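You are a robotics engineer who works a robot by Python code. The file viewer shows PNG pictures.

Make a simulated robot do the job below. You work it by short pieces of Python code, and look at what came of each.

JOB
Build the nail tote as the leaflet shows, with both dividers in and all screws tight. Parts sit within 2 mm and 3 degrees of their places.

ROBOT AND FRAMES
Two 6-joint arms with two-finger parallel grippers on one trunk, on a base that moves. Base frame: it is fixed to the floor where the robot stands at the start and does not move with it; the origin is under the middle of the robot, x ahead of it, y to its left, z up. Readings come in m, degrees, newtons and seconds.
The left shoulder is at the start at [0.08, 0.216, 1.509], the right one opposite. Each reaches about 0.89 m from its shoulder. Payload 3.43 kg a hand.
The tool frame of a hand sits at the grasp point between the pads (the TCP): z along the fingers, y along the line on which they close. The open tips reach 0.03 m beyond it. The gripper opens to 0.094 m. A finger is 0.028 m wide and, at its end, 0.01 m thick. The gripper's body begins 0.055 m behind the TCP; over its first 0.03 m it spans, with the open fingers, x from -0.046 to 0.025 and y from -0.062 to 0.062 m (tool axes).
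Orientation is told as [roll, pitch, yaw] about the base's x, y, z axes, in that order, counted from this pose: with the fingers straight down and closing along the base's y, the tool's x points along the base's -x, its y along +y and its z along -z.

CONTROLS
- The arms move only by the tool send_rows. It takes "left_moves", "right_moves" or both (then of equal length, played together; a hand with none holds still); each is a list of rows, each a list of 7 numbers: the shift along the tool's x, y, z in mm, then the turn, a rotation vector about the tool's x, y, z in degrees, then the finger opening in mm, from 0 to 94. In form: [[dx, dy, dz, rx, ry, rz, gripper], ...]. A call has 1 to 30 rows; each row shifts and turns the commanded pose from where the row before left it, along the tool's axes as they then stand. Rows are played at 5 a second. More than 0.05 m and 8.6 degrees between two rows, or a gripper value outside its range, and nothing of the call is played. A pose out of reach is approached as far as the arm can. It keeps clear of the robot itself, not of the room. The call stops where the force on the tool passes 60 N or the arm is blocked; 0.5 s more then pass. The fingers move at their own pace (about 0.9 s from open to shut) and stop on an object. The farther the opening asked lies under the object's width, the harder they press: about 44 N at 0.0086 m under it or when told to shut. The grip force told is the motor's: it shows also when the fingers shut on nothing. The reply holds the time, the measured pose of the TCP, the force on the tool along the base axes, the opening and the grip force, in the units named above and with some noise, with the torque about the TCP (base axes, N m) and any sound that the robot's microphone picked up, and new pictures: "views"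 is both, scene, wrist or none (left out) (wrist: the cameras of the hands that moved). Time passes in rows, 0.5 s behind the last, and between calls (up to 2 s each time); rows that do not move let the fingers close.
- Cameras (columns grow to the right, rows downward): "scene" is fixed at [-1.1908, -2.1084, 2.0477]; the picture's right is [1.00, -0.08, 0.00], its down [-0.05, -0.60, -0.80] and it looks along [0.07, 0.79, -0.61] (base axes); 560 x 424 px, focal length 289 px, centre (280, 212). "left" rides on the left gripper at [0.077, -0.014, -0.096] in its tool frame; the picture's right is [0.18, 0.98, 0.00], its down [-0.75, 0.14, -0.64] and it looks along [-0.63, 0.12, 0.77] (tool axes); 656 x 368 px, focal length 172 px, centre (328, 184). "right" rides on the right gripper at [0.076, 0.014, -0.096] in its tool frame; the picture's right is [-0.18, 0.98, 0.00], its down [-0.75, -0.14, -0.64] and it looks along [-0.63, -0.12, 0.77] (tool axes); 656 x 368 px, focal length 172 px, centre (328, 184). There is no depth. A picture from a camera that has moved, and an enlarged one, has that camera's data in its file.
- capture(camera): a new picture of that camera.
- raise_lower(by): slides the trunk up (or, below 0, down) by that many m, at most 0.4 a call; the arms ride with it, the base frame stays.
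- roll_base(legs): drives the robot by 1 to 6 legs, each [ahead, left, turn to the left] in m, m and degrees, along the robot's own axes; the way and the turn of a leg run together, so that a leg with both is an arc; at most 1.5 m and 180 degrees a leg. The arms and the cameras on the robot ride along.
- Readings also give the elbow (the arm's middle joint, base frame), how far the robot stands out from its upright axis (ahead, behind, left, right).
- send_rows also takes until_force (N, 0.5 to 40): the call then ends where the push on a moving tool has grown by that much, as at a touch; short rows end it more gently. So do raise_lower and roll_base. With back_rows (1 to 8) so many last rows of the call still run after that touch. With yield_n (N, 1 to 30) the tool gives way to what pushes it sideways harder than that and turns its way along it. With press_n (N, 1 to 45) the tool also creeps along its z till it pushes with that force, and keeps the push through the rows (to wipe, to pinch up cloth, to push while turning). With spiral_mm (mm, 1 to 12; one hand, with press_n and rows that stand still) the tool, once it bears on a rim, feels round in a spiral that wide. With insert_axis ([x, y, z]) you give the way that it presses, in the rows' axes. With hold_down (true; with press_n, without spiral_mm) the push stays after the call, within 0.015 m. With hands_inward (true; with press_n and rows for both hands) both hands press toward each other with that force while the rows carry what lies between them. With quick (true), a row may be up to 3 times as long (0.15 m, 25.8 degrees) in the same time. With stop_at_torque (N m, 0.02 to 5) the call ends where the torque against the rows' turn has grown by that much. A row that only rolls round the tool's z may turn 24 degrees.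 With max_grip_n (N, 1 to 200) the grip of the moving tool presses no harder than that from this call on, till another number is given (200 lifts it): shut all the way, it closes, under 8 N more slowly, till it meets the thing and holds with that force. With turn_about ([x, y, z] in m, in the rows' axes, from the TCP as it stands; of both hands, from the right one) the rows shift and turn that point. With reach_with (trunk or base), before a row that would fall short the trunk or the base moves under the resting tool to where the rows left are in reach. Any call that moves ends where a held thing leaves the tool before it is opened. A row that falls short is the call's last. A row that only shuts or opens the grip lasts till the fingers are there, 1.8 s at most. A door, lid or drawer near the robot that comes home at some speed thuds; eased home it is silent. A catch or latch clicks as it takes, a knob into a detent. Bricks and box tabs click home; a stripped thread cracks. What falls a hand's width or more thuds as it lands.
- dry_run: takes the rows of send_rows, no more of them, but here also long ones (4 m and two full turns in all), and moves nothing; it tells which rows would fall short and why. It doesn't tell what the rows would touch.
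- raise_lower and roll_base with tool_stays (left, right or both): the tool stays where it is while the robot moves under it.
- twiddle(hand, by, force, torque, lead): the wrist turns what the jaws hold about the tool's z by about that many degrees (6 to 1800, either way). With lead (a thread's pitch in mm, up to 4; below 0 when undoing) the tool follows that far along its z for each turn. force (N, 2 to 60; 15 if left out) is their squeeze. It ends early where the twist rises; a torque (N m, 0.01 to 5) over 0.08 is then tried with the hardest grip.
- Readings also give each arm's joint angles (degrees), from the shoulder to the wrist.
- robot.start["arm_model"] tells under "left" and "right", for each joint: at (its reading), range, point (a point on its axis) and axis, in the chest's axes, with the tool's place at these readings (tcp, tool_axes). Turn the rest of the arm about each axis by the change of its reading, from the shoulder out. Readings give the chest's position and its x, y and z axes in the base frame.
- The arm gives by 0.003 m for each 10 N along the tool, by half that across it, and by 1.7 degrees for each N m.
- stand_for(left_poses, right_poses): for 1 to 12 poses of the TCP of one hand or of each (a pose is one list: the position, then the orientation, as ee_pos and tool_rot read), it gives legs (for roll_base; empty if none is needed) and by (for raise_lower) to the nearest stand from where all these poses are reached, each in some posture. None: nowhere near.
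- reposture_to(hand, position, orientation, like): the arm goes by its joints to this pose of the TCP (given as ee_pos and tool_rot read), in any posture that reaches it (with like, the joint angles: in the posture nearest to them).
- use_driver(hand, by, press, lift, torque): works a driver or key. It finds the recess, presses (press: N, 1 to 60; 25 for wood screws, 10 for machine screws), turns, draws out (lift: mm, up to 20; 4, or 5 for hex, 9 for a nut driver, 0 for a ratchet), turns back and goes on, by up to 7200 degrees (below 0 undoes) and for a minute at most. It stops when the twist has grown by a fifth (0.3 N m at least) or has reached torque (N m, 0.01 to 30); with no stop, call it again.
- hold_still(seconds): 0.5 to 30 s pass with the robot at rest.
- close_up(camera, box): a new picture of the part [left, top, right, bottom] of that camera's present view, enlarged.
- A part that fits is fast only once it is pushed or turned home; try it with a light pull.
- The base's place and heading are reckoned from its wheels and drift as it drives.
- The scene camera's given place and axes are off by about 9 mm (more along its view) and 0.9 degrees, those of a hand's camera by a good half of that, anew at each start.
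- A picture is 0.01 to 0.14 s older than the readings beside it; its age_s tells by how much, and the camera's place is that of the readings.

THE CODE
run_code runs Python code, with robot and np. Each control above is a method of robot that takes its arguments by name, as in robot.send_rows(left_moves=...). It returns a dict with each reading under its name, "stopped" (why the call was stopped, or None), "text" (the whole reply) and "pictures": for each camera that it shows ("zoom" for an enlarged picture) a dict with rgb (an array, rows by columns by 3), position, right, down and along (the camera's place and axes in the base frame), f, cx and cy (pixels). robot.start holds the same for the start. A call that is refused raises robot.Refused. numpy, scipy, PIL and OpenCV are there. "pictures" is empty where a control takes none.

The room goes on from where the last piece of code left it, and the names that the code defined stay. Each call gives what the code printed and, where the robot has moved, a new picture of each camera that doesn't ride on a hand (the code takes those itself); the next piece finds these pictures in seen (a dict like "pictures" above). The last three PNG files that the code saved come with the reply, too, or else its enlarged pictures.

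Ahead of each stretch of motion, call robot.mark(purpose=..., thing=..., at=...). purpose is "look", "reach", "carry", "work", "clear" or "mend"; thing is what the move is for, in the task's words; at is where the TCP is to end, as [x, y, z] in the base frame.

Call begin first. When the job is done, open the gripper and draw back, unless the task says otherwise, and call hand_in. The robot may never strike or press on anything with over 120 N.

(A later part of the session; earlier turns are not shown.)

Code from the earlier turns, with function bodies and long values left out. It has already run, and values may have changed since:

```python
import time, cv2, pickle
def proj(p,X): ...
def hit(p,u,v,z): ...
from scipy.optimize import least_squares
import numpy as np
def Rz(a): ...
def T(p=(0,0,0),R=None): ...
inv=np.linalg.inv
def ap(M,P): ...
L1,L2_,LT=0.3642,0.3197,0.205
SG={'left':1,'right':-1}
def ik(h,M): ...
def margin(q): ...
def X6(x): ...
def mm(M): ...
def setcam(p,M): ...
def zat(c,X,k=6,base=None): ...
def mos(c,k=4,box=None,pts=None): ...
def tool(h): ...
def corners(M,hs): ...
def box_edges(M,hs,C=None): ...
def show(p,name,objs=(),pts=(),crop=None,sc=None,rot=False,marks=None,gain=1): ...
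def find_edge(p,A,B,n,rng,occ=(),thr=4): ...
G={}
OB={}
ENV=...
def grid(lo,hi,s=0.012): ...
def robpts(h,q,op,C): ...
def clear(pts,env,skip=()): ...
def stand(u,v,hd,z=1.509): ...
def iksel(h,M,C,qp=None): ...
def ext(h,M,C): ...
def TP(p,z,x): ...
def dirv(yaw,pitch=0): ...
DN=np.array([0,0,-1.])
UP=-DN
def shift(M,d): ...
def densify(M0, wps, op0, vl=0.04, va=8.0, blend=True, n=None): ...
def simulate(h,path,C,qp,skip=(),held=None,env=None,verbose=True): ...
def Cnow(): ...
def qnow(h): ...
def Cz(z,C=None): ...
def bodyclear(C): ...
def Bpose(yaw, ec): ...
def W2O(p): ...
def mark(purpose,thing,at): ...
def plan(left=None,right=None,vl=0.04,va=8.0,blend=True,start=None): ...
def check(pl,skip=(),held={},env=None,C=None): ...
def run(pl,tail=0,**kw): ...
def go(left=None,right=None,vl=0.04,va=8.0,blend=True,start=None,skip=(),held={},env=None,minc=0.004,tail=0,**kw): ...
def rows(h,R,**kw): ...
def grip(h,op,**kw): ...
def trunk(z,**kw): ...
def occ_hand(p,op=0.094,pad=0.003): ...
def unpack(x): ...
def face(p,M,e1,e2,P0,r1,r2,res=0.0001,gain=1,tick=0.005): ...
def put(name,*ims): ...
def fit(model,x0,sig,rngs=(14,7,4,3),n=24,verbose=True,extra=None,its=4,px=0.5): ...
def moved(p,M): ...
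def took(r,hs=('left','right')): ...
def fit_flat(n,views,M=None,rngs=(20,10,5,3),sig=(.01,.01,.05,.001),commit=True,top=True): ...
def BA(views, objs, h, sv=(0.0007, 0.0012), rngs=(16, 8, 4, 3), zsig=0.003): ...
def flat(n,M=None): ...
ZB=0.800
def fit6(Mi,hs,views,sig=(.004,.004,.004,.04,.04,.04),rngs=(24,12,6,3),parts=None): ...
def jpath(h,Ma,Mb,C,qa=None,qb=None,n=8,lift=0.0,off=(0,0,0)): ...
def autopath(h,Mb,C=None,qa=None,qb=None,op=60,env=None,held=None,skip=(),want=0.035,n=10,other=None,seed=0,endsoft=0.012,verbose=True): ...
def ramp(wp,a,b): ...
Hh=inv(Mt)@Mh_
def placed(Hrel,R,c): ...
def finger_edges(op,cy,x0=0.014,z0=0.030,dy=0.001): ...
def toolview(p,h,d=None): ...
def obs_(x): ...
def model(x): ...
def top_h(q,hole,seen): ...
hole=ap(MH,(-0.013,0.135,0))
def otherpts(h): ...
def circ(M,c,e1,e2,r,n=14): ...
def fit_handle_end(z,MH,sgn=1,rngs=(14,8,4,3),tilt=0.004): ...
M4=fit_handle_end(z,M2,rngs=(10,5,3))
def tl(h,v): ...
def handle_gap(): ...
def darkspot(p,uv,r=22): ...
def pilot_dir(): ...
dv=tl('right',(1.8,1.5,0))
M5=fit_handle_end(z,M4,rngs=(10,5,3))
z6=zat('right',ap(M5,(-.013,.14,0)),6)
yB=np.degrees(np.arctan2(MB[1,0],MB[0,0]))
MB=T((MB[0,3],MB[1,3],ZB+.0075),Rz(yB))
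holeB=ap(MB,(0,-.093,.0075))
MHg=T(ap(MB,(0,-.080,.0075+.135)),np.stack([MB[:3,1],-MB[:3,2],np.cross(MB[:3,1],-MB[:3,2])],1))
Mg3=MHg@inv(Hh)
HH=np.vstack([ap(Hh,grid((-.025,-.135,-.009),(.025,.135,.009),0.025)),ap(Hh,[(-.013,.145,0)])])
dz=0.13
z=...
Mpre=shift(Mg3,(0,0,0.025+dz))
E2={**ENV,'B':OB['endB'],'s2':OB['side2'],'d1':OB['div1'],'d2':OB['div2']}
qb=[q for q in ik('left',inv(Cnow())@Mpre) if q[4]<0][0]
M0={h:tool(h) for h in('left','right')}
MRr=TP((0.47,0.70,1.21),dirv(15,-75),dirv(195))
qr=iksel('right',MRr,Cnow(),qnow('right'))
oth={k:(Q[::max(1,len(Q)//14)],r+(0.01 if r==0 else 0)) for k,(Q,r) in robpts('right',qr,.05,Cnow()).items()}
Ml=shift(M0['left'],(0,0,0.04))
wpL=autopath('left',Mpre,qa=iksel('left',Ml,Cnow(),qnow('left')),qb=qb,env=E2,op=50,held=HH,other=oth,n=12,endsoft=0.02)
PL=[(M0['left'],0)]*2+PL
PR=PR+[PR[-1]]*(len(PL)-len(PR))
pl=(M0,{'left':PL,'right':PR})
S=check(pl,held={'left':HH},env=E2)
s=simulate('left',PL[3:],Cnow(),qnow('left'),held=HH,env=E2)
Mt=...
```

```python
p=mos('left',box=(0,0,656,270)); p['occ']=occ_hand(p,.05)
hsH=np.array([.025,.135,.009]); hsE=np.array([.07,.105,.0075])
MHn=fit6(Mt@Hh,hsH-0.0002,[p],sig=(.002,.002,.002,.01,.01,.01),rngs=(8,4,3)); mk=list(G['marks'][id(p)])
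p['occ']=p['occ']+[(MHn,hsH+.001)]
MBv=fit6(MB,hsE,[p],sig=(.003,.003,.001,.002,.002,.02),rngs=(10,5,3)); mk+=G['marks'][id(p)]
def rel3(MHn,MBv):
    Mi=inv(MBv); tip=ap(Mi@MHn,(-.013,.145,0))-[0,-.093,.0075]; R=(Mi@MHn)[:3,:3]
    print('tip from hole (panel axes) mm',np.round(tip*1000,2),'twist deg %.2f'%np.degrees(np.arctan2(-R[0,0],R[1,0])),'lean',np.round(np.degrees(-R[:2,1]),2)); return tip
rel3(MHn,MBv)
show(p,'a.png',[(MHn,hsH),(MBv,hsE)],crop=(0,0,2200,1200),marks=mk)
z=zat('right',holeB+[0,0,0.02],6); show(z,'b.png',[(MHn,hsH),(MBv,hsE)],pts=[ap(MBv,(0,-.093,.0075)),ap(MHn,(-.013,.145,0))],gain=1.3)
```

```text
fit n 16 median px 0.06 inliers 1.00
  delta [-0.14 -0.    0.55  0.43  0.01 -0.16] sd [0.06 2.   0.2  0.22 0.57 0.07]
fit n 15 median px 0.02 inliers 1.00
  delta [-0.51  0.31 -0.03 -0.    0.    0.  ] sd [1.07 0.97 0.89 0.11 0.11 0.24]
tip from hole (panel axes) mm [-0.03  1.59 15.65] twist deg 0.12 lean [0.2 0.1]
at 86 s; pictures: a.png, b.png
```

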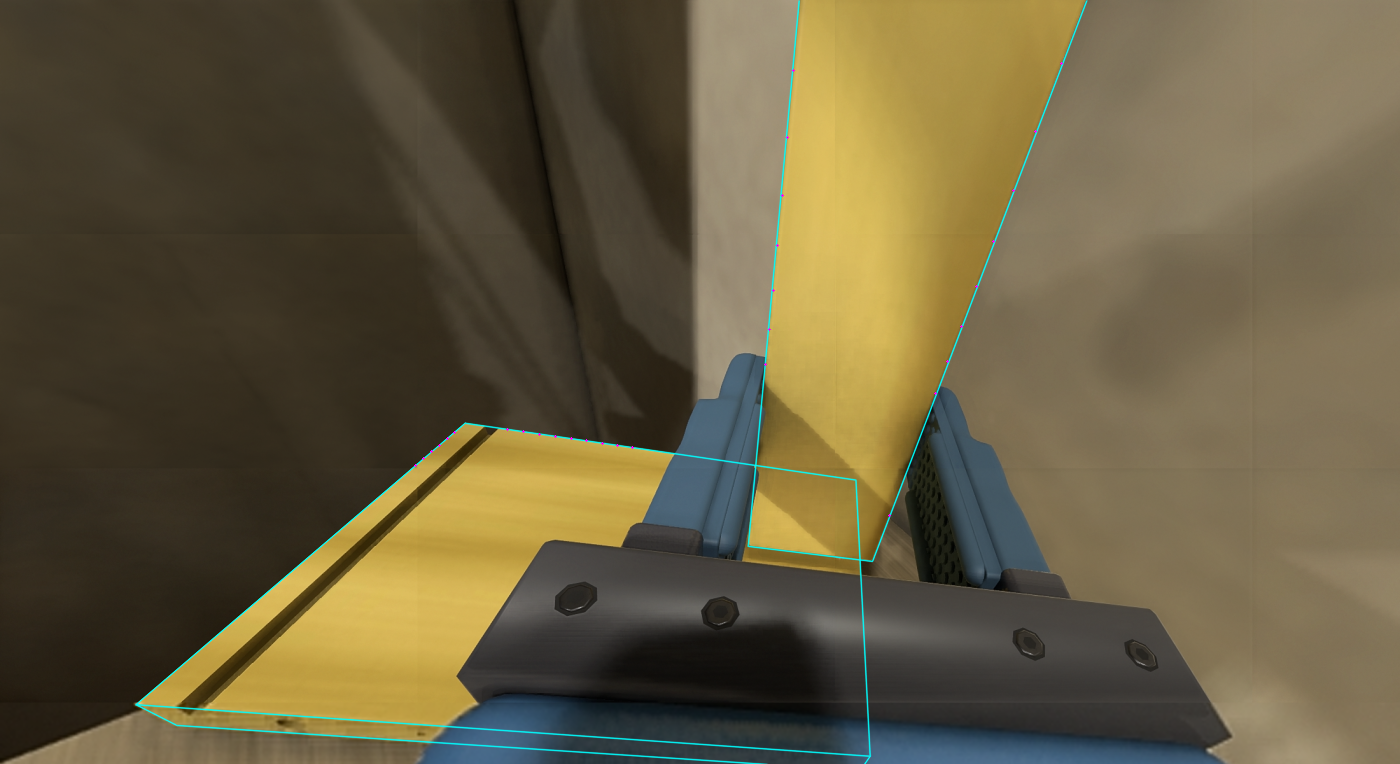

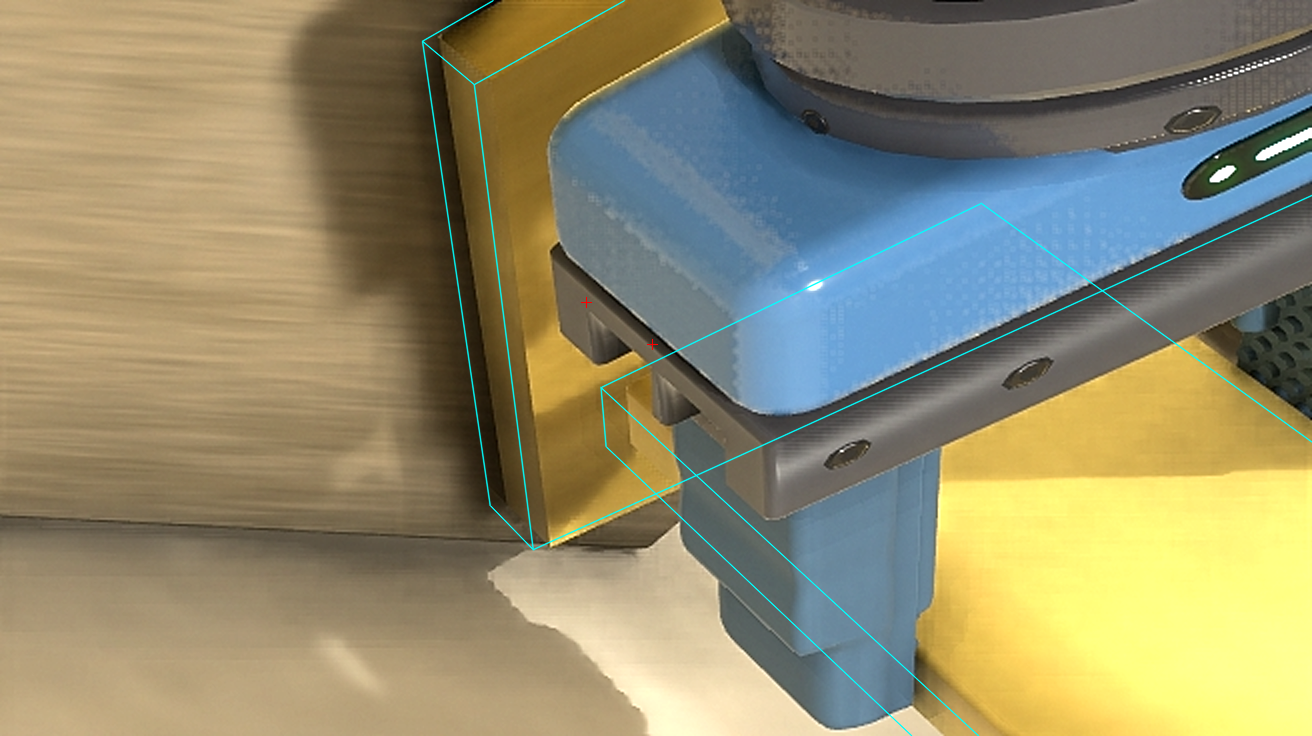

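```python
from matplotlib.path import Path as MPath
```

```text
Traceback (most recent call last):
  File "code66", line 2, in <module>
    from matplotlib.path import Path as MPath
ModuleNotFoundError: No module named 'matplotlib'
at 86 s; pictures: none, as the robot has not moved
```

```python
open('fit3.py','w').write('''
MASK={'left':np.array([(214,209),(455,236),(487,289),(470,296),(530,370),(118,370),(163,296),(184,272),(176,265)],np.float32),
      'right':np.array([(197,238),(440,210),(482,268),(474,277),(497,298),(540,370),(135,370),(174,298),(172,290)],np.float32)}
def handboxes(M,op,pad=0.):
    o=op/2
    B=[((-.016,-o-.018,-.056),(.016,-o+.001,-.042)),((-.014,o,0.0),(.014,o+.011,.03)),((-.014,-o-.011,0.0),(.014,-o,.03)),((-.014,o-.002,-.055),(.014,o+.016,0.004)),((-.014,-o-.016,-.055),(.014,-o+.002,0.004)),((-.016,o-.001,-.056),(.016,o+.018,-.042))]
    return [(M@T((np.array(a)+b)/2),(np.array(b)-a)/2+pad) for a,b in B]
def otherhand(h,pad=0.003):
    M=tool(h); return handboxes(M,G['r'][h+'_grip_width'],pad)+[(M@T((0,0,-.085)),np.array([.028,.064,.032])+pad),(M@T((0,0,-.18)),np.array([.05,.05,.07])),(M@T((.07,-.016*SG[h],-.112)),np.array([.04,.022,.025]))]
def occ_hand(p,op=None,pad=0.0015): return handboxes(p['WO']@p['toolO'],G['r'][p['cam']+'_grip_width'] if op is None else op,pad)
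if '_fe0' not in globals(): _fe0=find_edge
def find_edge(p,A,B,n,rng,occ=(),thr=4):
    o=_fe0(p,A,B,n,rng,occ,thr)
    if p.get('cam') in MASK and len(o):
        b=(o-[p['cx'],p['cy']])/p['f']*171.6+[328,184]
        o=o[[cv2.pointPolygonTest(MASK[p['cam']],(float(u),float(v)),True)<-0.3 for u,v in b]]
    return o
def moved(p,M):
    q=p.setdefault('_q',{}); q.update({k:p[k] for k in('rgb','f','cx','cy','cam')}); return setcam(q,M)
def fit6(Mi,hs,views,sig=(.004,.004,.004,.04,.04,.04),rngs=(24,12,6,3),parts=None,more=None,n=40,pivot=(0,0,0)):
    parts=parts or [(np.eye(4),np.array(hs))]; Pv=T(pivot)
    def split(a,b):
        k=max(1,int(round(np.linalg.norm(b-a)/0.1))); return [(a+(b-a)*i/k,a+(b-a)*(i+1)/k) for i in range(k)]
    EL=[[s for Mp,h_ in parts for a,b in box_edges(Mi@Mp,h_,p['position']) for s in split(ap(Mp,a),ap(Mp,b))]+(more or []) for p in views]
    def model(x):
        Mx=Mi@Pv@X6(x)@inv(Pv); so=[(Mx@Mp,np.array(h_)-0.0006) for Mp,h_ in parts] if len(parts)>1 else []
        return [(p,ap(Mx,a),ap(Mx,b),list(p.get('occ',()))+so) for p,el in zip(views,EL) for a,b in el]
    x,sd=fit(model,np.zeros(6),sig,rngs,n=n); print('  delta',mm(X6(x)),'sd',np.round(sd*np.r_[[1000]*3,[57.3]*3],2)); return Mi@Pv@X6(x)@inv(Pv)
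''')
exec(open('fit3.py').read())
I4=np.eye(4)
def look3(MHi,MBi):
    p=mos('left',box=(0,0,656,300)); p['occ']=occ_hand(p)
    MHn=fit6(MHi,hsH-0.0002,[p],sig=(.002,.002,.002,.01,.01,.01),rngs=(8,4,3),pivot=(0,.135,0),n=60); mk=list(G['marks'][id(p)])
    p['occ']=p['occ']+[(MHn,hsH+.001)]
    gro=[(np.array([-.068,y,.0075]),np.array([.068,y,.0075])) for y in(.105-.0096,.105-.0165)]
    MBv=fit6(MBi,hsE,[p],sig=(.003,.003,.001,.002,.002,.02),rngs=(10,5,3),more=gro,pivot=(0,-.093,0),n=60); mk+=G['marks'][id(p)]
    rel3(MHn,MBv); show(p,'a.png',[(MHn,hsH),(MBv,hsE)],crop=(0,0,2200,1200),marks=mk); return MHn,MBv,p
MHn,MBv,p=look3(Mt@Hh,MB)
print(mm(inv(Mt)@MHn),mm(Hh))
```

```text
fit n 143 median px 0.09 inliers 0.99
  delta [ 0.28  0.04  1.55  0.44  0.01 -0.18] sd [0.06 0.22 0.19 0.08 0.14 0.03]
fit n 329 median px 0.06 inliers 1.00
  delta [-0.79  0.21  0.08  0.01  0.01 -0.06] sd [0.05 0.06 0.12 0.05 0.02 0.02]
tip from hole (panel axes) mm [ 0.26  1.73 15.49] twist deg 0.17 lean [0.19 0.09]
[  75.23   -0.27   24.77 -127.01  127.36   -0.81] [  75.27   -0.42   25.29  126.79 -127.53    0.3 ]
at 86 s; pictures: a.png
```

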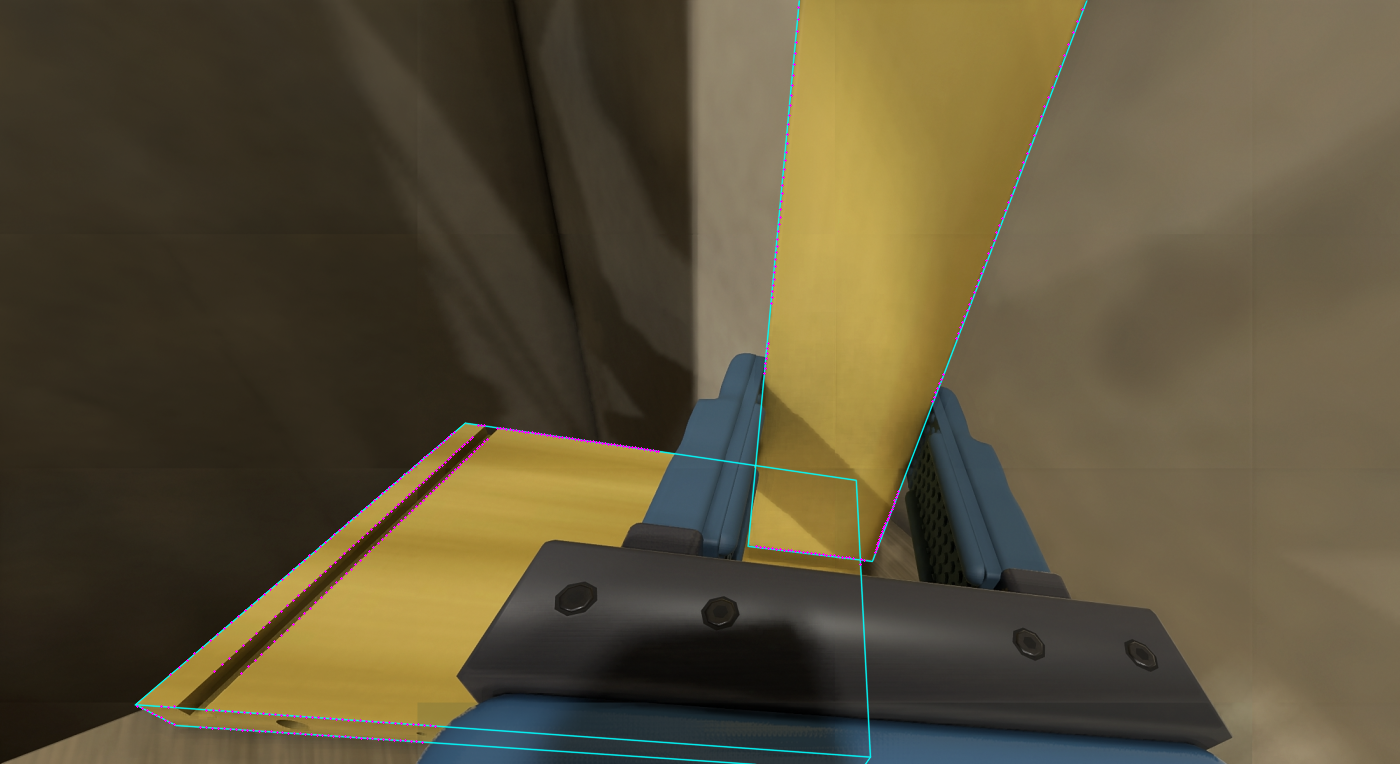

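```python
Hh=inv(Mt)@MHn
RHB=np.stack([[0,1,0],[0,0,-1],[-1,0,0]],1).astype(float)   # handle axes in panel axes
def goal3(MBv,gap): return MBv@T((0,-.080,.0075+.135+gap),RHB)
print(np.linalg.det(RHB),mm(inv(MHn)@goal3(MBv,0.012)))
mark('work','handle',goal3(MBv,0)@inv(Hh))
go(left=[goal3(MBv,0.012)@inv(Hh)],vl=0.008,start={'left':Mt})
Mt=tool('left'); MHn,MBv,p=look3(Mt@Hh,MBv)
```

```text
1.0 [-1.94 13.47  0.66 -0.19  0.17 -0.09]
left 3 rows; margin 51.1 (2, array([   6.,   15.,   53., -105.,  -58.,  -64.])) max step 3 ext 0.642 clear (0.0351, ('wrist', 'b2'), 2) end q [   6.   15.   53. -105.  -58.  -64.]
   arms apart (0.2337, ('wrist', 'fing'), 0)
t 87.0 stopped: None | chest z 1.3791
   left tcp [ 529.6 1115.1  885.8] F [ 0.1 -0.  -1.1] Tq [-0.07  0.02  0.  ] w 49.4 g 43.8 q [   6.   15.   54. -104.  -58.  -64.]
fit n 143 median px 0.06 inliers 0.99
  delta [ 0.01 -0.11  0.13  0.05 -0.08  0.  ] sd [0.06 0.22 0.19 0.08 0.14 0.03]
fit n 343 median px 0.05 inliers 1.00
  delta [ 0.13 -0.08 -0.5   0.01  0.04  0.03] sd [0.05 0.06 0.11 0.04 0.02 0.02]
tip from hole (panel axes) mm [-0.39 -0.61  1.64] twist deg 0.29 lean [0.22 0.08]
at 87 s; pictures: scene, a.png
```

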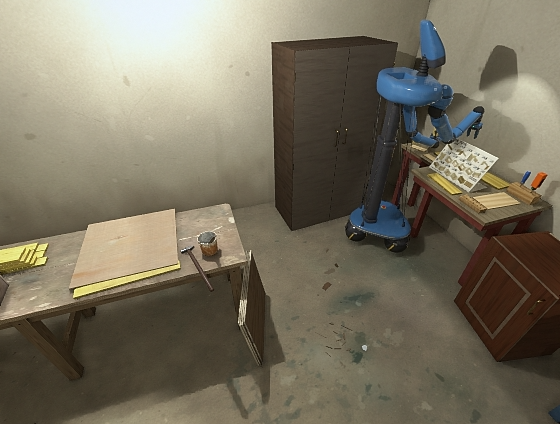

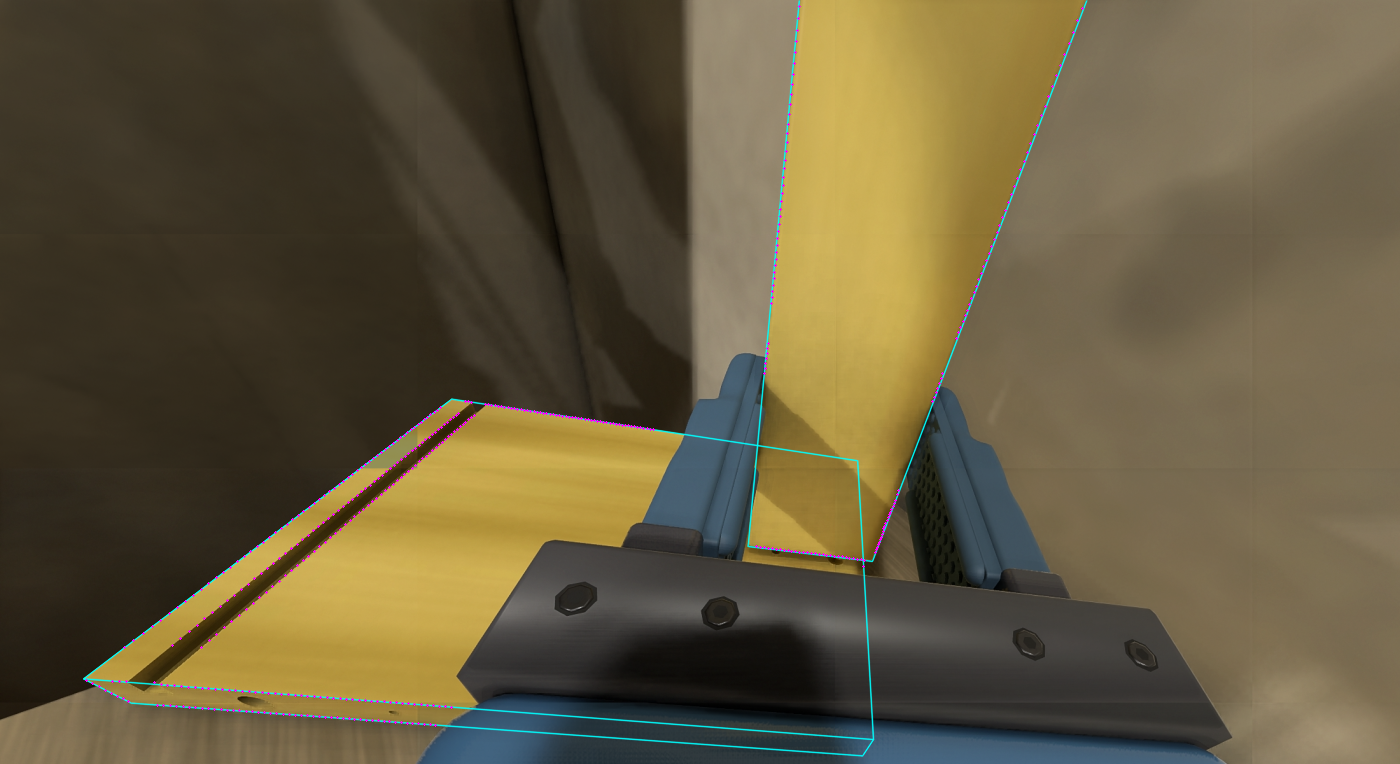

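```python
z=zat('left',ap(MHn,(-.013,.14,0)),6); show(z,'b.png',pts=[ap(MBv,(0,-.093,.0075)),ap(MHn,(-.013,.145,0))],gain=1.3,crop=(150,100,500,280),sc=4)
go(left=[goal3(MBv,0.0108)@inv(inv(Mt)@MHn)],vl=0.008,start={'left':Mt})
ax=[float(a) for a in tl('left',DN)]
r=rows('left',[[0,0,0,0,0,0,0]]*3,press_n=35,spiral_mm=2,insert_axis=ax)
Mt=tool('left'); MHn,MBv,p=look3(Mt@Hh,MBv); print(mm(inv(Mt)@MHn))
```

```text
left 1 rows; margin 50.5 (0, array([   6.,   15.,   53., -105.,  -58.,  -63.])) max step 1 ext 0.643 clear (0.0332, ('wrist', 'b2'), 0) end q [   6.   15.   53. -105.  -58.  -63.]
   arms apart (0.2398, ('wrist', 'fing'), 0)
t 87.3 stopped: None | chest z 1.3791
   left tcp [ 527.7 1115.4  885.5] F [ 0.1 -0.3 -1.7] Tq [-0.05  0.02  0.03] w 49.4 g 43.6 q [   6.   14.   54. -106.  -58.  -64.]
t 93.2 stopped: stopped in row 3 (left hand): the arm was blocked (hand on something outside); the commanded pose is now the measured one | chest z 1.3782
   left tcp [ 532.  1115.8  877.7] F [-0.3  0.8 -3.2] Tq [-0.16 -0.1   0.01] w 49.4 g 43.8 q [   6.   23.   33. -119.  -67.  -46.]
   > left_mean force: [-1.55, 0.59, 14.67]
   > left hand out of reach, approached as far as the arm can: row 3 (row 3: the arm is stretched; short by 0.0 m and 0.0 degrees)
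   > right_mean force: [-0.02, 0.04, 0.15]
   > the left tool went since the first touch: [0.0038, 0.0014, -0.0013]
   > the left wrist leant on something, up to 36 N
   > hardest press of base, trunk or arm so far: 35 N
   > stops so far: 1
   > stopped in row 3 (left hand): the arm was blocked (hand on something outside); the commanded pose is now the measured one
fit n 112 median px 0.15 inliers 0.96
  delta [-0.11 -6.01  6.56  7.71  0.31 -0.02] sd [0.08 0.32 0.21 0.09 0.57 0.05]
fit n 78 median px 0.04 inliers 0.77
  delta [-1.39  2.57 -2.16  0.   -0.38 -0.91] sd [0.45 1.11 0.81 0.11 0.09 0.12]
tip from hole (panel axes) mm [ 4.1  -5.04  4.72] twist deg 0.20 lean [0.01 0.41]
[  79.92   -0.02   36.37 -123.18  123.44   -9.44]
at 93 s; hardest press of base, trunk or arm so far: 35 N; pictures: scene, b.png, a.png
```

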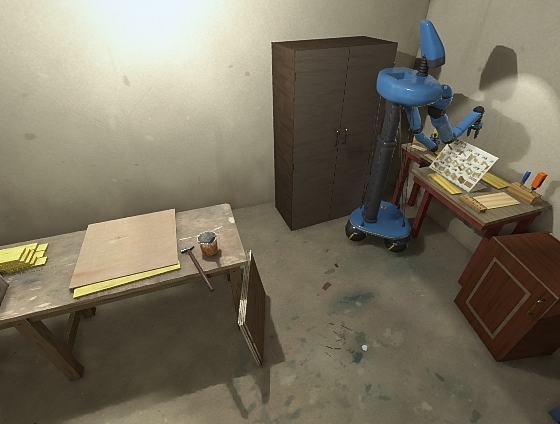

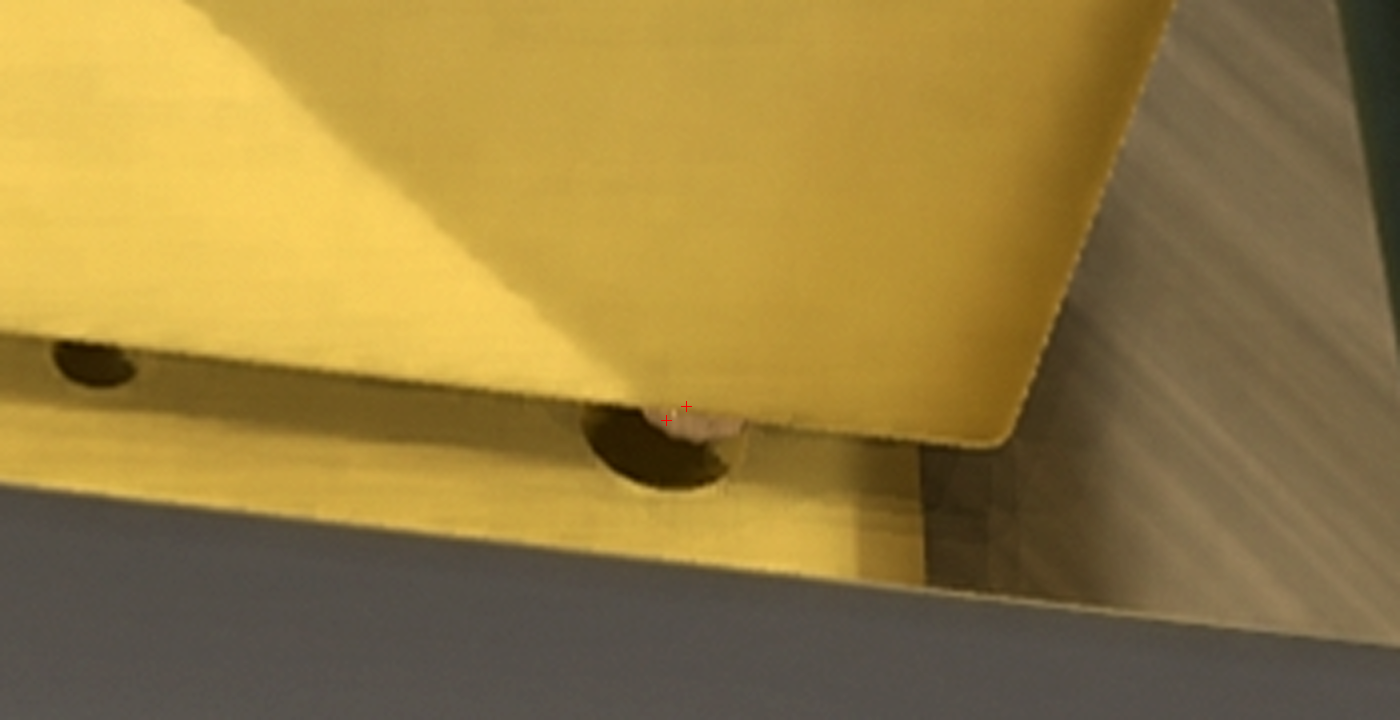

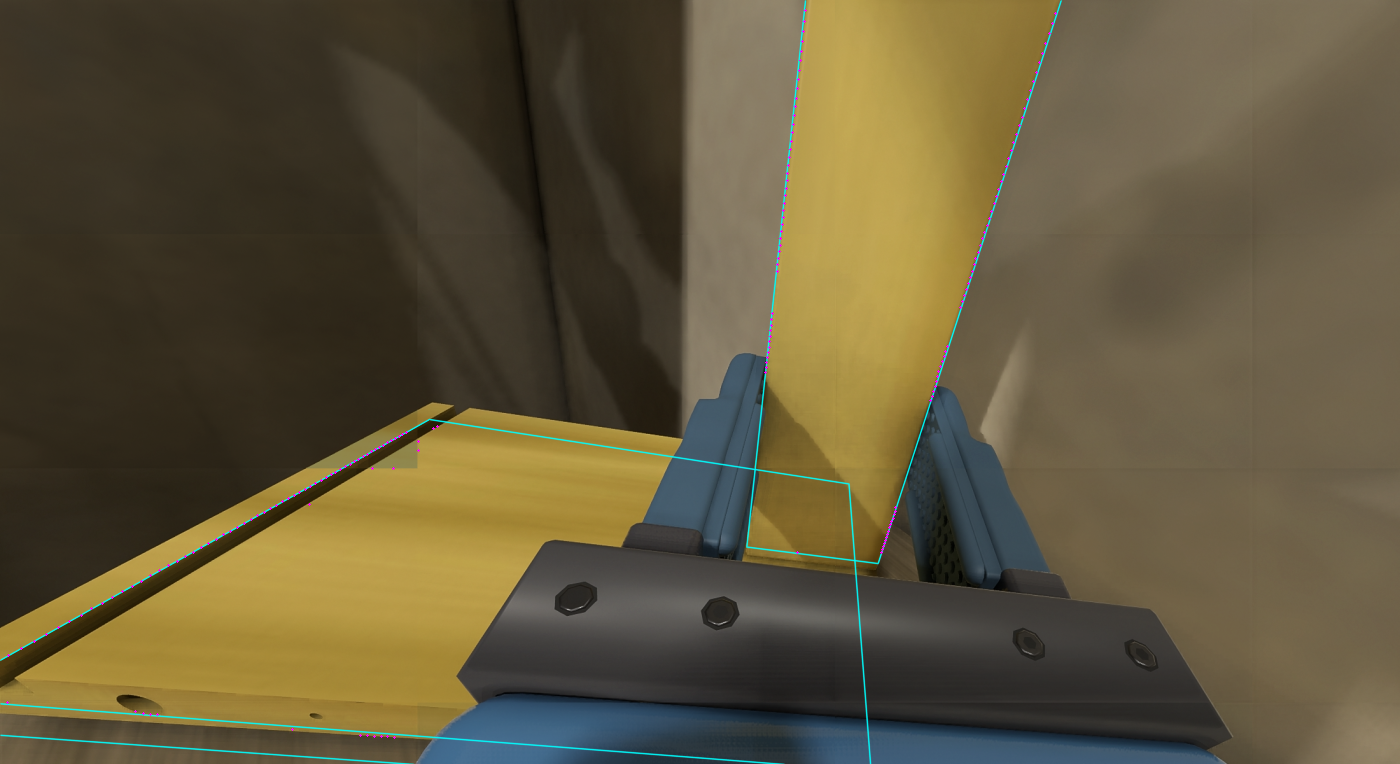

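```python
print(mm(Mt), 'pitch',np.degrees(np.arcsin(Mt[2,2])), 'wrist',ap(Mt,(0,0,-LT)))
p['occ']=occ_hand(p)+[(MHn,hsH+.001)]
gro=[(np.array([-.068,y,.0075]),np.array([.068,y,.0075])) for y in(.105-.0096,.105-.0165)]
k=2200/1400
c1=hit(p,432*k,403*k,0.815); print(c1,ap(MB,(.07,.105,.0075)))
MBi=shift(MB,(c1-ap(MB,(.07,.105,.0075))))
MBv=fit6(MBi,hsE,[p],sig=(.003,.003,.001,.003,.003,.02),rngs=(14,8,4,3),more=gro,pivot=(0,-.093,0),n=60)
show(p,'a.png',[(MHn,hsH),(MBv,hsE)],crop=(0,0,2200,1200),marks=G['marks'][id(p)]); rel3(MHn,MBv)
z=zat('left',ap(MHn,(0,.135,0)),6); show(z,'b.png',gain=1.3,crop=(150,100,500,280),sc=4)
show(zat('right',holeB+[0,0,0.02],4),'c.png',gain=1.3)
```

```text
[ 531.82 1115.76  877.67  -90.21  -40.66 -104.91] pitch 8.47386674470115 wrist [0.3967 0.9646 0.8475]
[0.4569 1.3254 0.815 ] [0.4541 1.3094 0.815 ]
fit n 296 median px 0.15 inliers 0.94
  delta [-1.82 -4.68  1.2   0.78  0.65  0.42] sd [0.07 0.12 0.12 0.05 0.03 0.03]
tip from hole (panel axes) mm [-10.19  -6.06   0.94] twist deg -1.17 lean [-0.95  1.18]
at 93 s; hardest press of base, trunk or arm so far: 35 N; pictures: a.png, b.png, c.png
```

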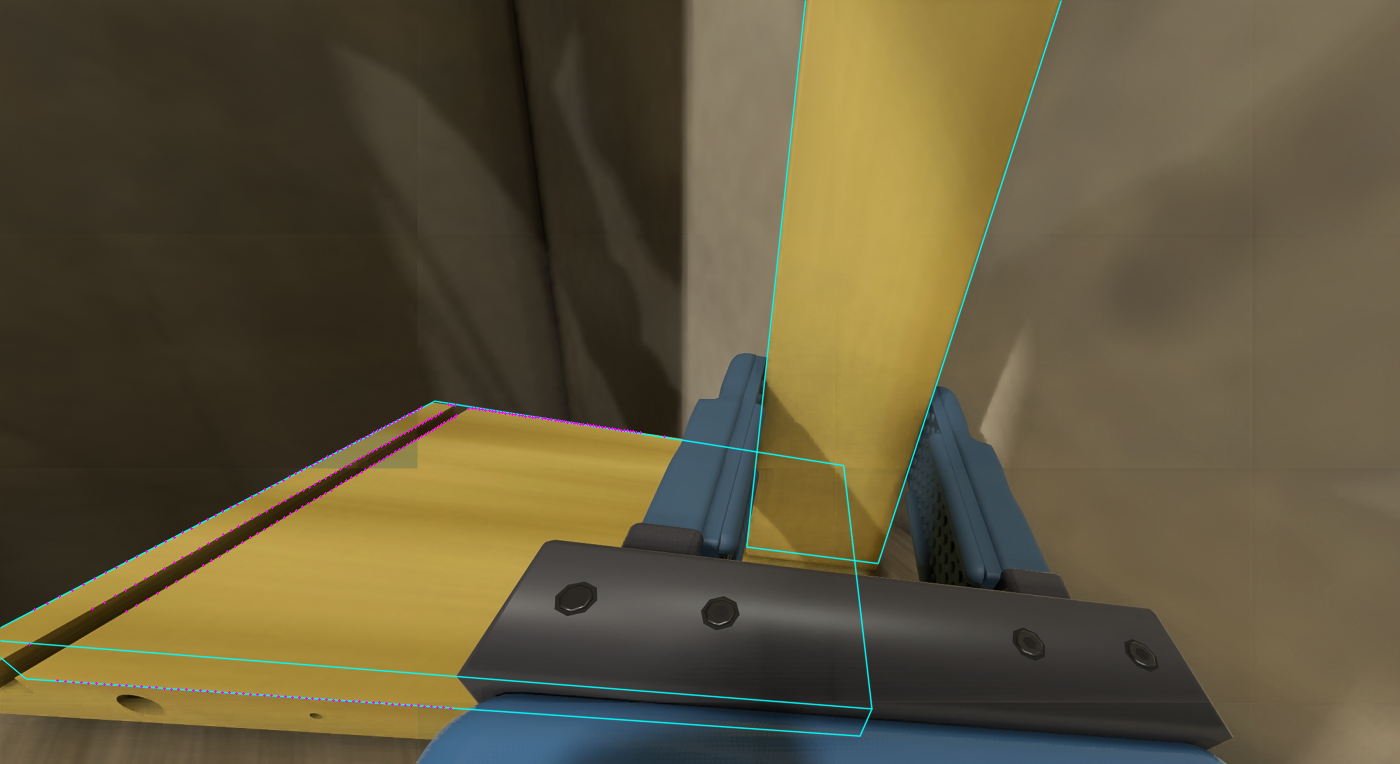

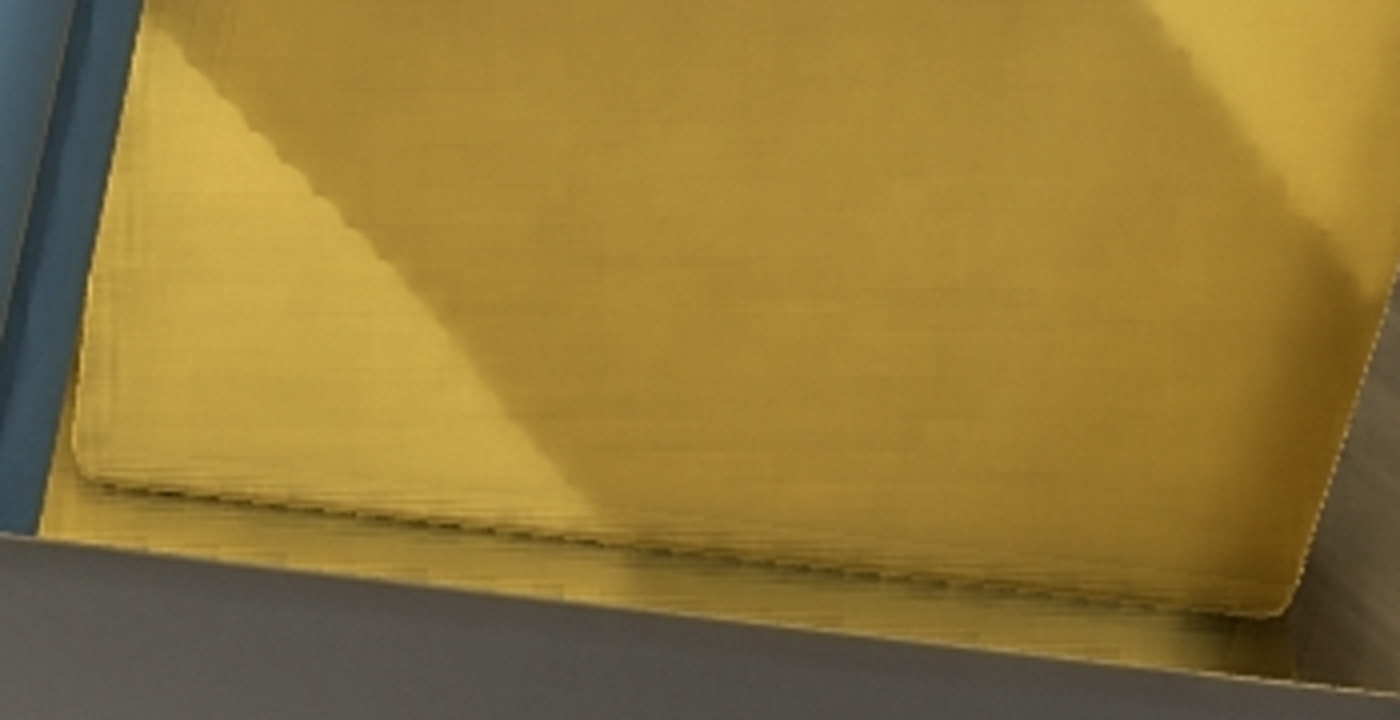

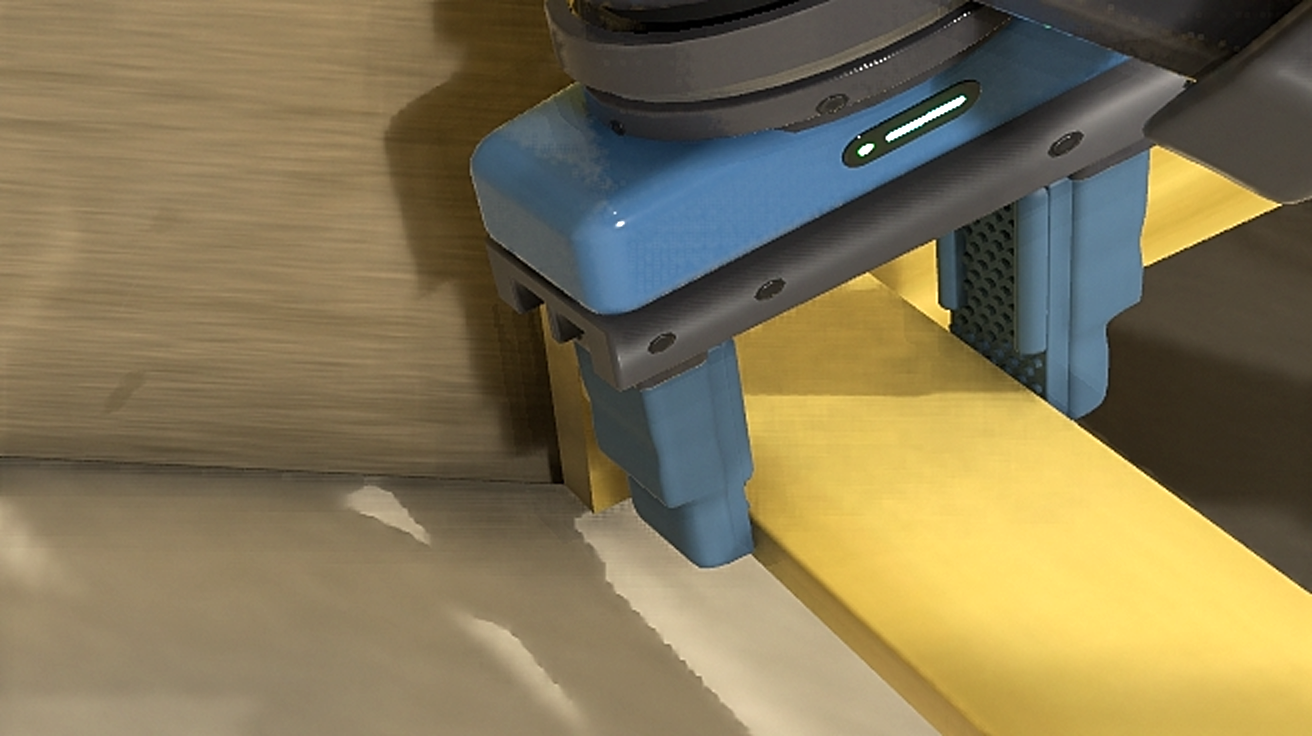

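```python
def pnp_flat(p,Mi,pairs,zs=0.001):
    f=lambda x:T(Mi[:3,3]+x[:3],Rz(np.degrees(x[3]))@Mi[:3,:3])
    s=least_squares(lambda x:np.r_[np.concatenate([proj(p,ap(f(x),X))-uv for X,uv in pairs]),x[2]/zs],np.zeros(4)); print('pnp',np.round(s.x*[1000,1000,1000,57.3],1),np.round(s.fun,1)); return f(s.x)
MBi=pnp_flat(p,MB,[((.07,.105,.0075),np.array([432,403])*k),((-.07,.07,0),np.array([139,704])*k),((-.07,.035,0),np.array([315,716])*k)])
MBv=fit6(MBi,hsE,[p],sig=(.003,.003,.001,.003,.003,.02),rngs=(8,4,3),more=gro,pivot=(0,-.093,0),n=60); mk=list(G['marks'][id(p)])
p['occ']=occ_hand(p)
MHn=fit6(goal3(MBv,0),hsH-0.0002,[p],sig=(.002,.002,.002,.01,.01,.01),rngs=(10,5,3),pivot=(0,.135,0),n=60); mk+=G['marks'][id(p)]
show(p,'a.png',[(MHn,hsH),(MBv,hsE)],crop=(0,0,2200,1200),marks=mk); rel3(MHn,MBv); print(mm(MBv),mm(inv(Mt)@MHn)); print(corners(MBv,hsE)[::2,:2])
```

```text
pnp [ 1.1  0.7  6.7 -0.4] [-1.1  0.4  2.3  0.  -2.1  0.6  6.7]
fit n 344 median px 0.05 inliers 1.00
  delta [-0.48 -1.95  2.83 -0.39  0.16  0.22] sd [0.05 0.08 0.09 0.04 0.02 0.02]
fit n 113 median px 0.09 inliers 0.98
  delta [ 0.1  -0.   -0.97 -0.09 -0.02 -0.07] sd [0.08 2.   0.25 0.09 0.57 0.03]
tip from hole (panel axes) mm [  0.99   0.11 -10.01] twist deg 0.02 lean [-0.09 -0.07]
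[ 487.91 1186.05  816.38   -0.43   -0.01   48.07] [  77.3    -0.05   35.92 -122.86  122.86   -9.24]
[[0.5193 1.0638]
 [0.363  1.2041]
 [0.6128 1.1679]
 [0.4566 1.3082]]
at 93 s; hardest press of base, trunk or arm so far: 35 N; pictures: a.png
```

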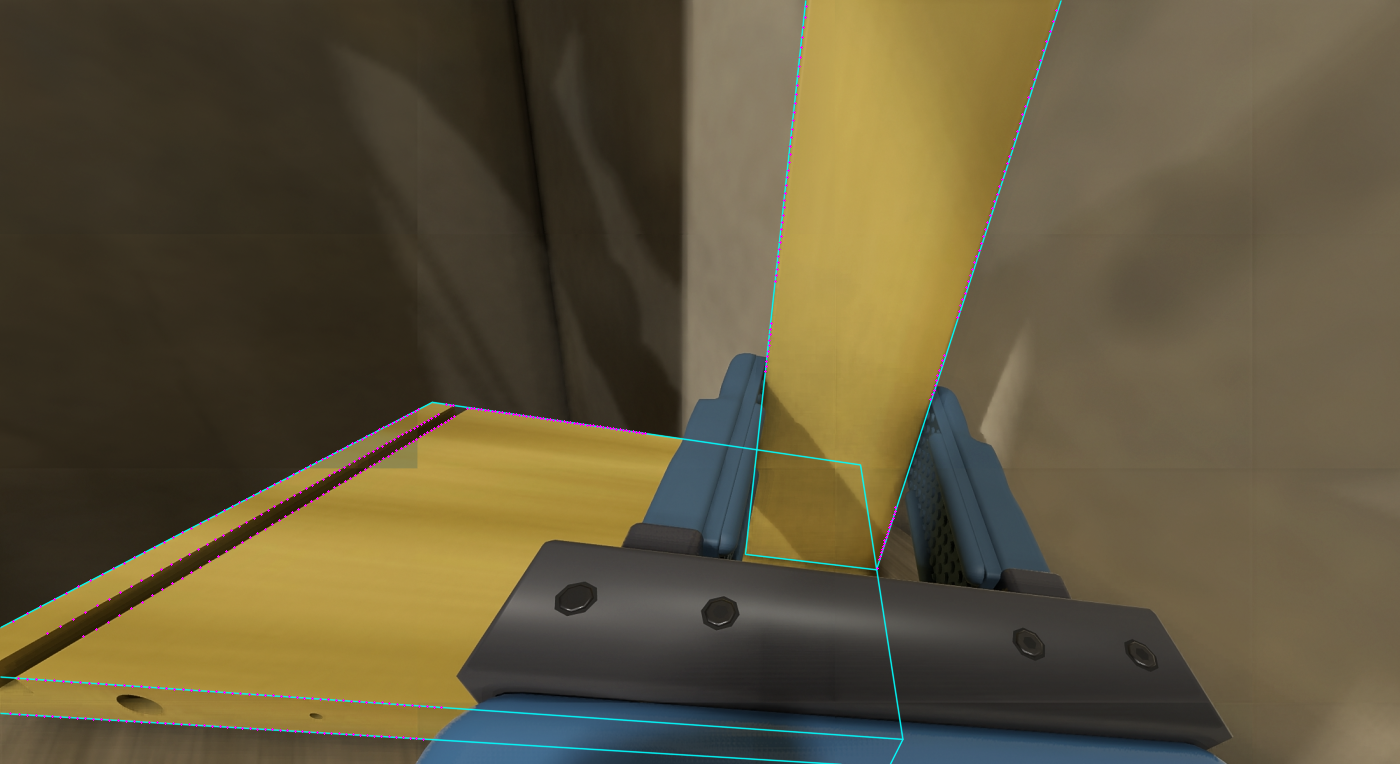

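```python
Hh=inv(Mt)@goal3(MBv,0); HBt=inv(Mt)@MBv
print('twist by the jaws',np.degrees(np.arcsin(Mt[:3,1]@MBv[:3,0])))
HA=np.vstack([ap(Hh,grid((-.025,-.135,-.009),(.025,.135,.009),0.03)),ap(HBt,grid((-.07,-.105,-.0075),(.07,.105,.0075),0.035))])
def Hup(c,yaw,z0):   # handle standing, panel B on top; yaw: direction of the handle's face normal (tool heading)
    return T((c[0],c[1],z0+.135),np.stack([dirv(yaw-90),UP,np.cross(dirv(yaw-90),UP)],1))
def Hdn(c,yaw,z0):
    return T((c[0],c[1],z0+.015+.135),np.stack([dirv(yaw+90),DN,np.cross(dirv(yaw+90),DN)],1))
print(np.round(Hup((0,0),0,0)@inv(Hh),2)[:3,:3],np.round(Hdn((0,0),0,0)@inv(Hh),2)[:3,:3])
E4={k:v for k,v in ENV.items()}
def ps(h,M,C,op=.05,held=None,skip=(),br=True):
    s=[q for q in ik(h,inv(C)@M) if abs(q[0])<125 and (q[4]<0 or not br)]
    if not s: return -99*(ext(h,M,C)-0.66),None
    q=max(s,key=margin); pts=robpts(h,q,op,C)
    if held is not None: pts['held']=(ap(M,held),0.)
    c=clear(pts,E4,skip); return round(min(margin(q),(0.684-ext(h,M,C))*500,c[0]*400,abs(q[4])-15),1),np.round(q)
res_=[]
for bu,bv,hd in [(-.125,v,h) for v in(.54,.57,.60,.63) for h in(-6,0,8)]:
    C=stand(bu,bv,hd); bc=bodyclear(C)[0]
    Sr=ap(C,(0.0797,-.2156,0))
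    drv=ps('right',TP((.494,.102,.985),DN,(-1,0,0)),stand(bu,bv,hd,1.47),skip=['drv'])[0]
    for su in(.425,.445):
        sv=Sr[1]+np.sqrt(.669**2-(su-Sr[0])**2)
        for yaw in(-30,-20,-10,0,20,30):
            a=ps('left',Hup((su,sv+.013),yaw,.815)@inv(Hh),C,held=HA,skip=[('held','b2'),('held','b1')])
            b=ps('left',Hdn((su,sv-.013),yaw,.815)@inv(Hh),stand(bu,bv,hd,1.42),held=HA,skip=[('held','b2'),('held','b1'),('wrist','b2'),('wrist','b1'),('neck','b2')])
            res_.append((bu,bv,hd,round(bc,3),drv,su,round(sv,3),yaw,a,b))
for r_ in sorted(res_,key=lambda r:-min(r[4],r[8][0],r[9][0]))[:16]: print(r_)
```

```text
twist by the jaws 0.07498553844587402
[[-0.15  0.    0.99]
 [ 0.    1.   -0.  ]
 [-0.99  0.   -0.15]] [[-0.15  0.    0.99]
 [-0.   -1.    0.  ]
 [ 0.99 -0.    0.15]]
(-0.125, 0.63, 8, -0.004, np.float64(8.6), 0.425, np.float64(0.931), -10, (15.2, array([ 17.,  -6.,  88.,  87., -34., -92.])), (8.8, array([ 12.,   3.,  54., 141., -51.,  32.])))
(-0.125, 0.6, 8, -0.004, 10.4, 0.425, np.float64(0.901), -20, (8.4, array([ 22.,  -2.,  84.,  86., -49., -94.])), (6.6, array([ 18.,   7.,  48., 126., -61.,  42.])))
(-0.125, 0.63, 8, -0.004, np.float64(8.6), 0.425, np.float64(0.931), -20, (18.5, array([ 22.,  -2.,  84.,  86., -49., -94.])), (6.6, array([ 18.,   7.,  48., 126., -61.,  42.])))
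(-0.125, 0.57, 8, -0.004, 10.4, 0.425, np.float64(0.871), -20, (6.3, array([ 22.,  -2.,  84.,  86., -49., -94.])), (6.6, array([ 18.,   7.,  48., 126., -61.,  42.])))
(-0.125, 0.6, 0, 0.015, np.float64(7.0), 0.425, np.float64(0.86), -20, (6.2, array([ 28.,  -9.,  90.,  86., -47., -93.])), (6.6, array([ 23.,  -0.,  57., 128., -58.,  42.])))
(-0.125, 0.54, 8, -0.004, 10.4, 0.425, np.float64(0.841), -20, (5.8, array([ 22.,  -2.,  84.,  86., -49., -94.])), (6.6, array([ 18.,   7.,  48., 126., -61.,  42.])))
(-0.125, 0.6, 8, -0.004, 10.4, 0.425, np.float64(0.901), -10, (5.8, array([ 17.,  -6.,  88.,  87., -34., -92.])), (8.8, array([ 12.,   3.,  54., 141., -51.,  32.])))
(-0.125, 0.54, 0, 0.015, 10.4, 0.425, np.float64(0.8), -20, (5.6, array([ 28.,  -9.,  90.,  86., -47., -93.])), (6.6, array([ 23.,  -0.,  57., 128., -58.,  42.])))
(-0.125, 0.54, -6, 0.001, np.float64(10.0), 0.425, np.float64(0.769), -20, (5.4, array([ 32., -13.,  94.,  87., -45., -94.])), (6.6, array([ 26.,  -5.,  62., 130., -56.,  40.])))
(-0.125, 0.57, 0, 0.015, 10.4, 0.425, np.float64(0.83), -20, (5.4, array([ 28.,  -9.,  90.,  86., -47., -93.])), (6.6, array([ 23.,  -0.,  57., 128., -58.,  42.])))
(-0.125, 0.57, 8, -0.004, 10.4, 0.425, np.float64(0.871), -10, (5.3, array([ 17.,  -6.,  88.,  87., -34., -92.])), (8.8, array([ 12.,   3.,  54., 141., -51.,  32.])))
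(-0.125, 0.6, 0, 0.015, np.float64(7.0), 0.425, np.float64(0.86), -10, (5.2, array([ 21., -12.,  94.,  88., -31., -93.])), (8.8, array([ 16.,  -4.,  61., 145., -48.,  29.])))
(-0.125, 0.54, 8, -0.004, 10.4, 0.425, np.float64(0.841), -10, (5.1, array([ 17.,  -6.,  88.,  87., -34., -92.])), (8.8, array([ 12.,   3.,  54., 141., -51.,  32.])))
(-0.125, 0.54, 0, 0.015, 10.4, 0.445, np.float64(0.78), -10, (6.1, array([ 16., -11.,  92.,  88., -26., -92.])), (5.0, array([ 11.,  -2.,  59., 151., -46.,  24.])))
(-0.125, 0.54, 8, -0.004, 10.4, 0.445, np.float64(0.822), -10, (9.7, array([ 12.,  -4.,  86.,  87., -30., -92.])), (5.0, array([  8.,   5.,  50., 146., -49.,  28.])))
(-0.125, 0.57, 0, 0.015, 10.4, 0.425, np.float64(0.83), -10, (5.0, array([ 21., -12.,  94.,  88., -31., -93.])), (8.8, array([ 16.,  -4.,  61., 145., -48.,  29.])))
at 93 s; hardest press of base, trunk or arm so far: 35 N; pictures: none, as the robot has not moved
```

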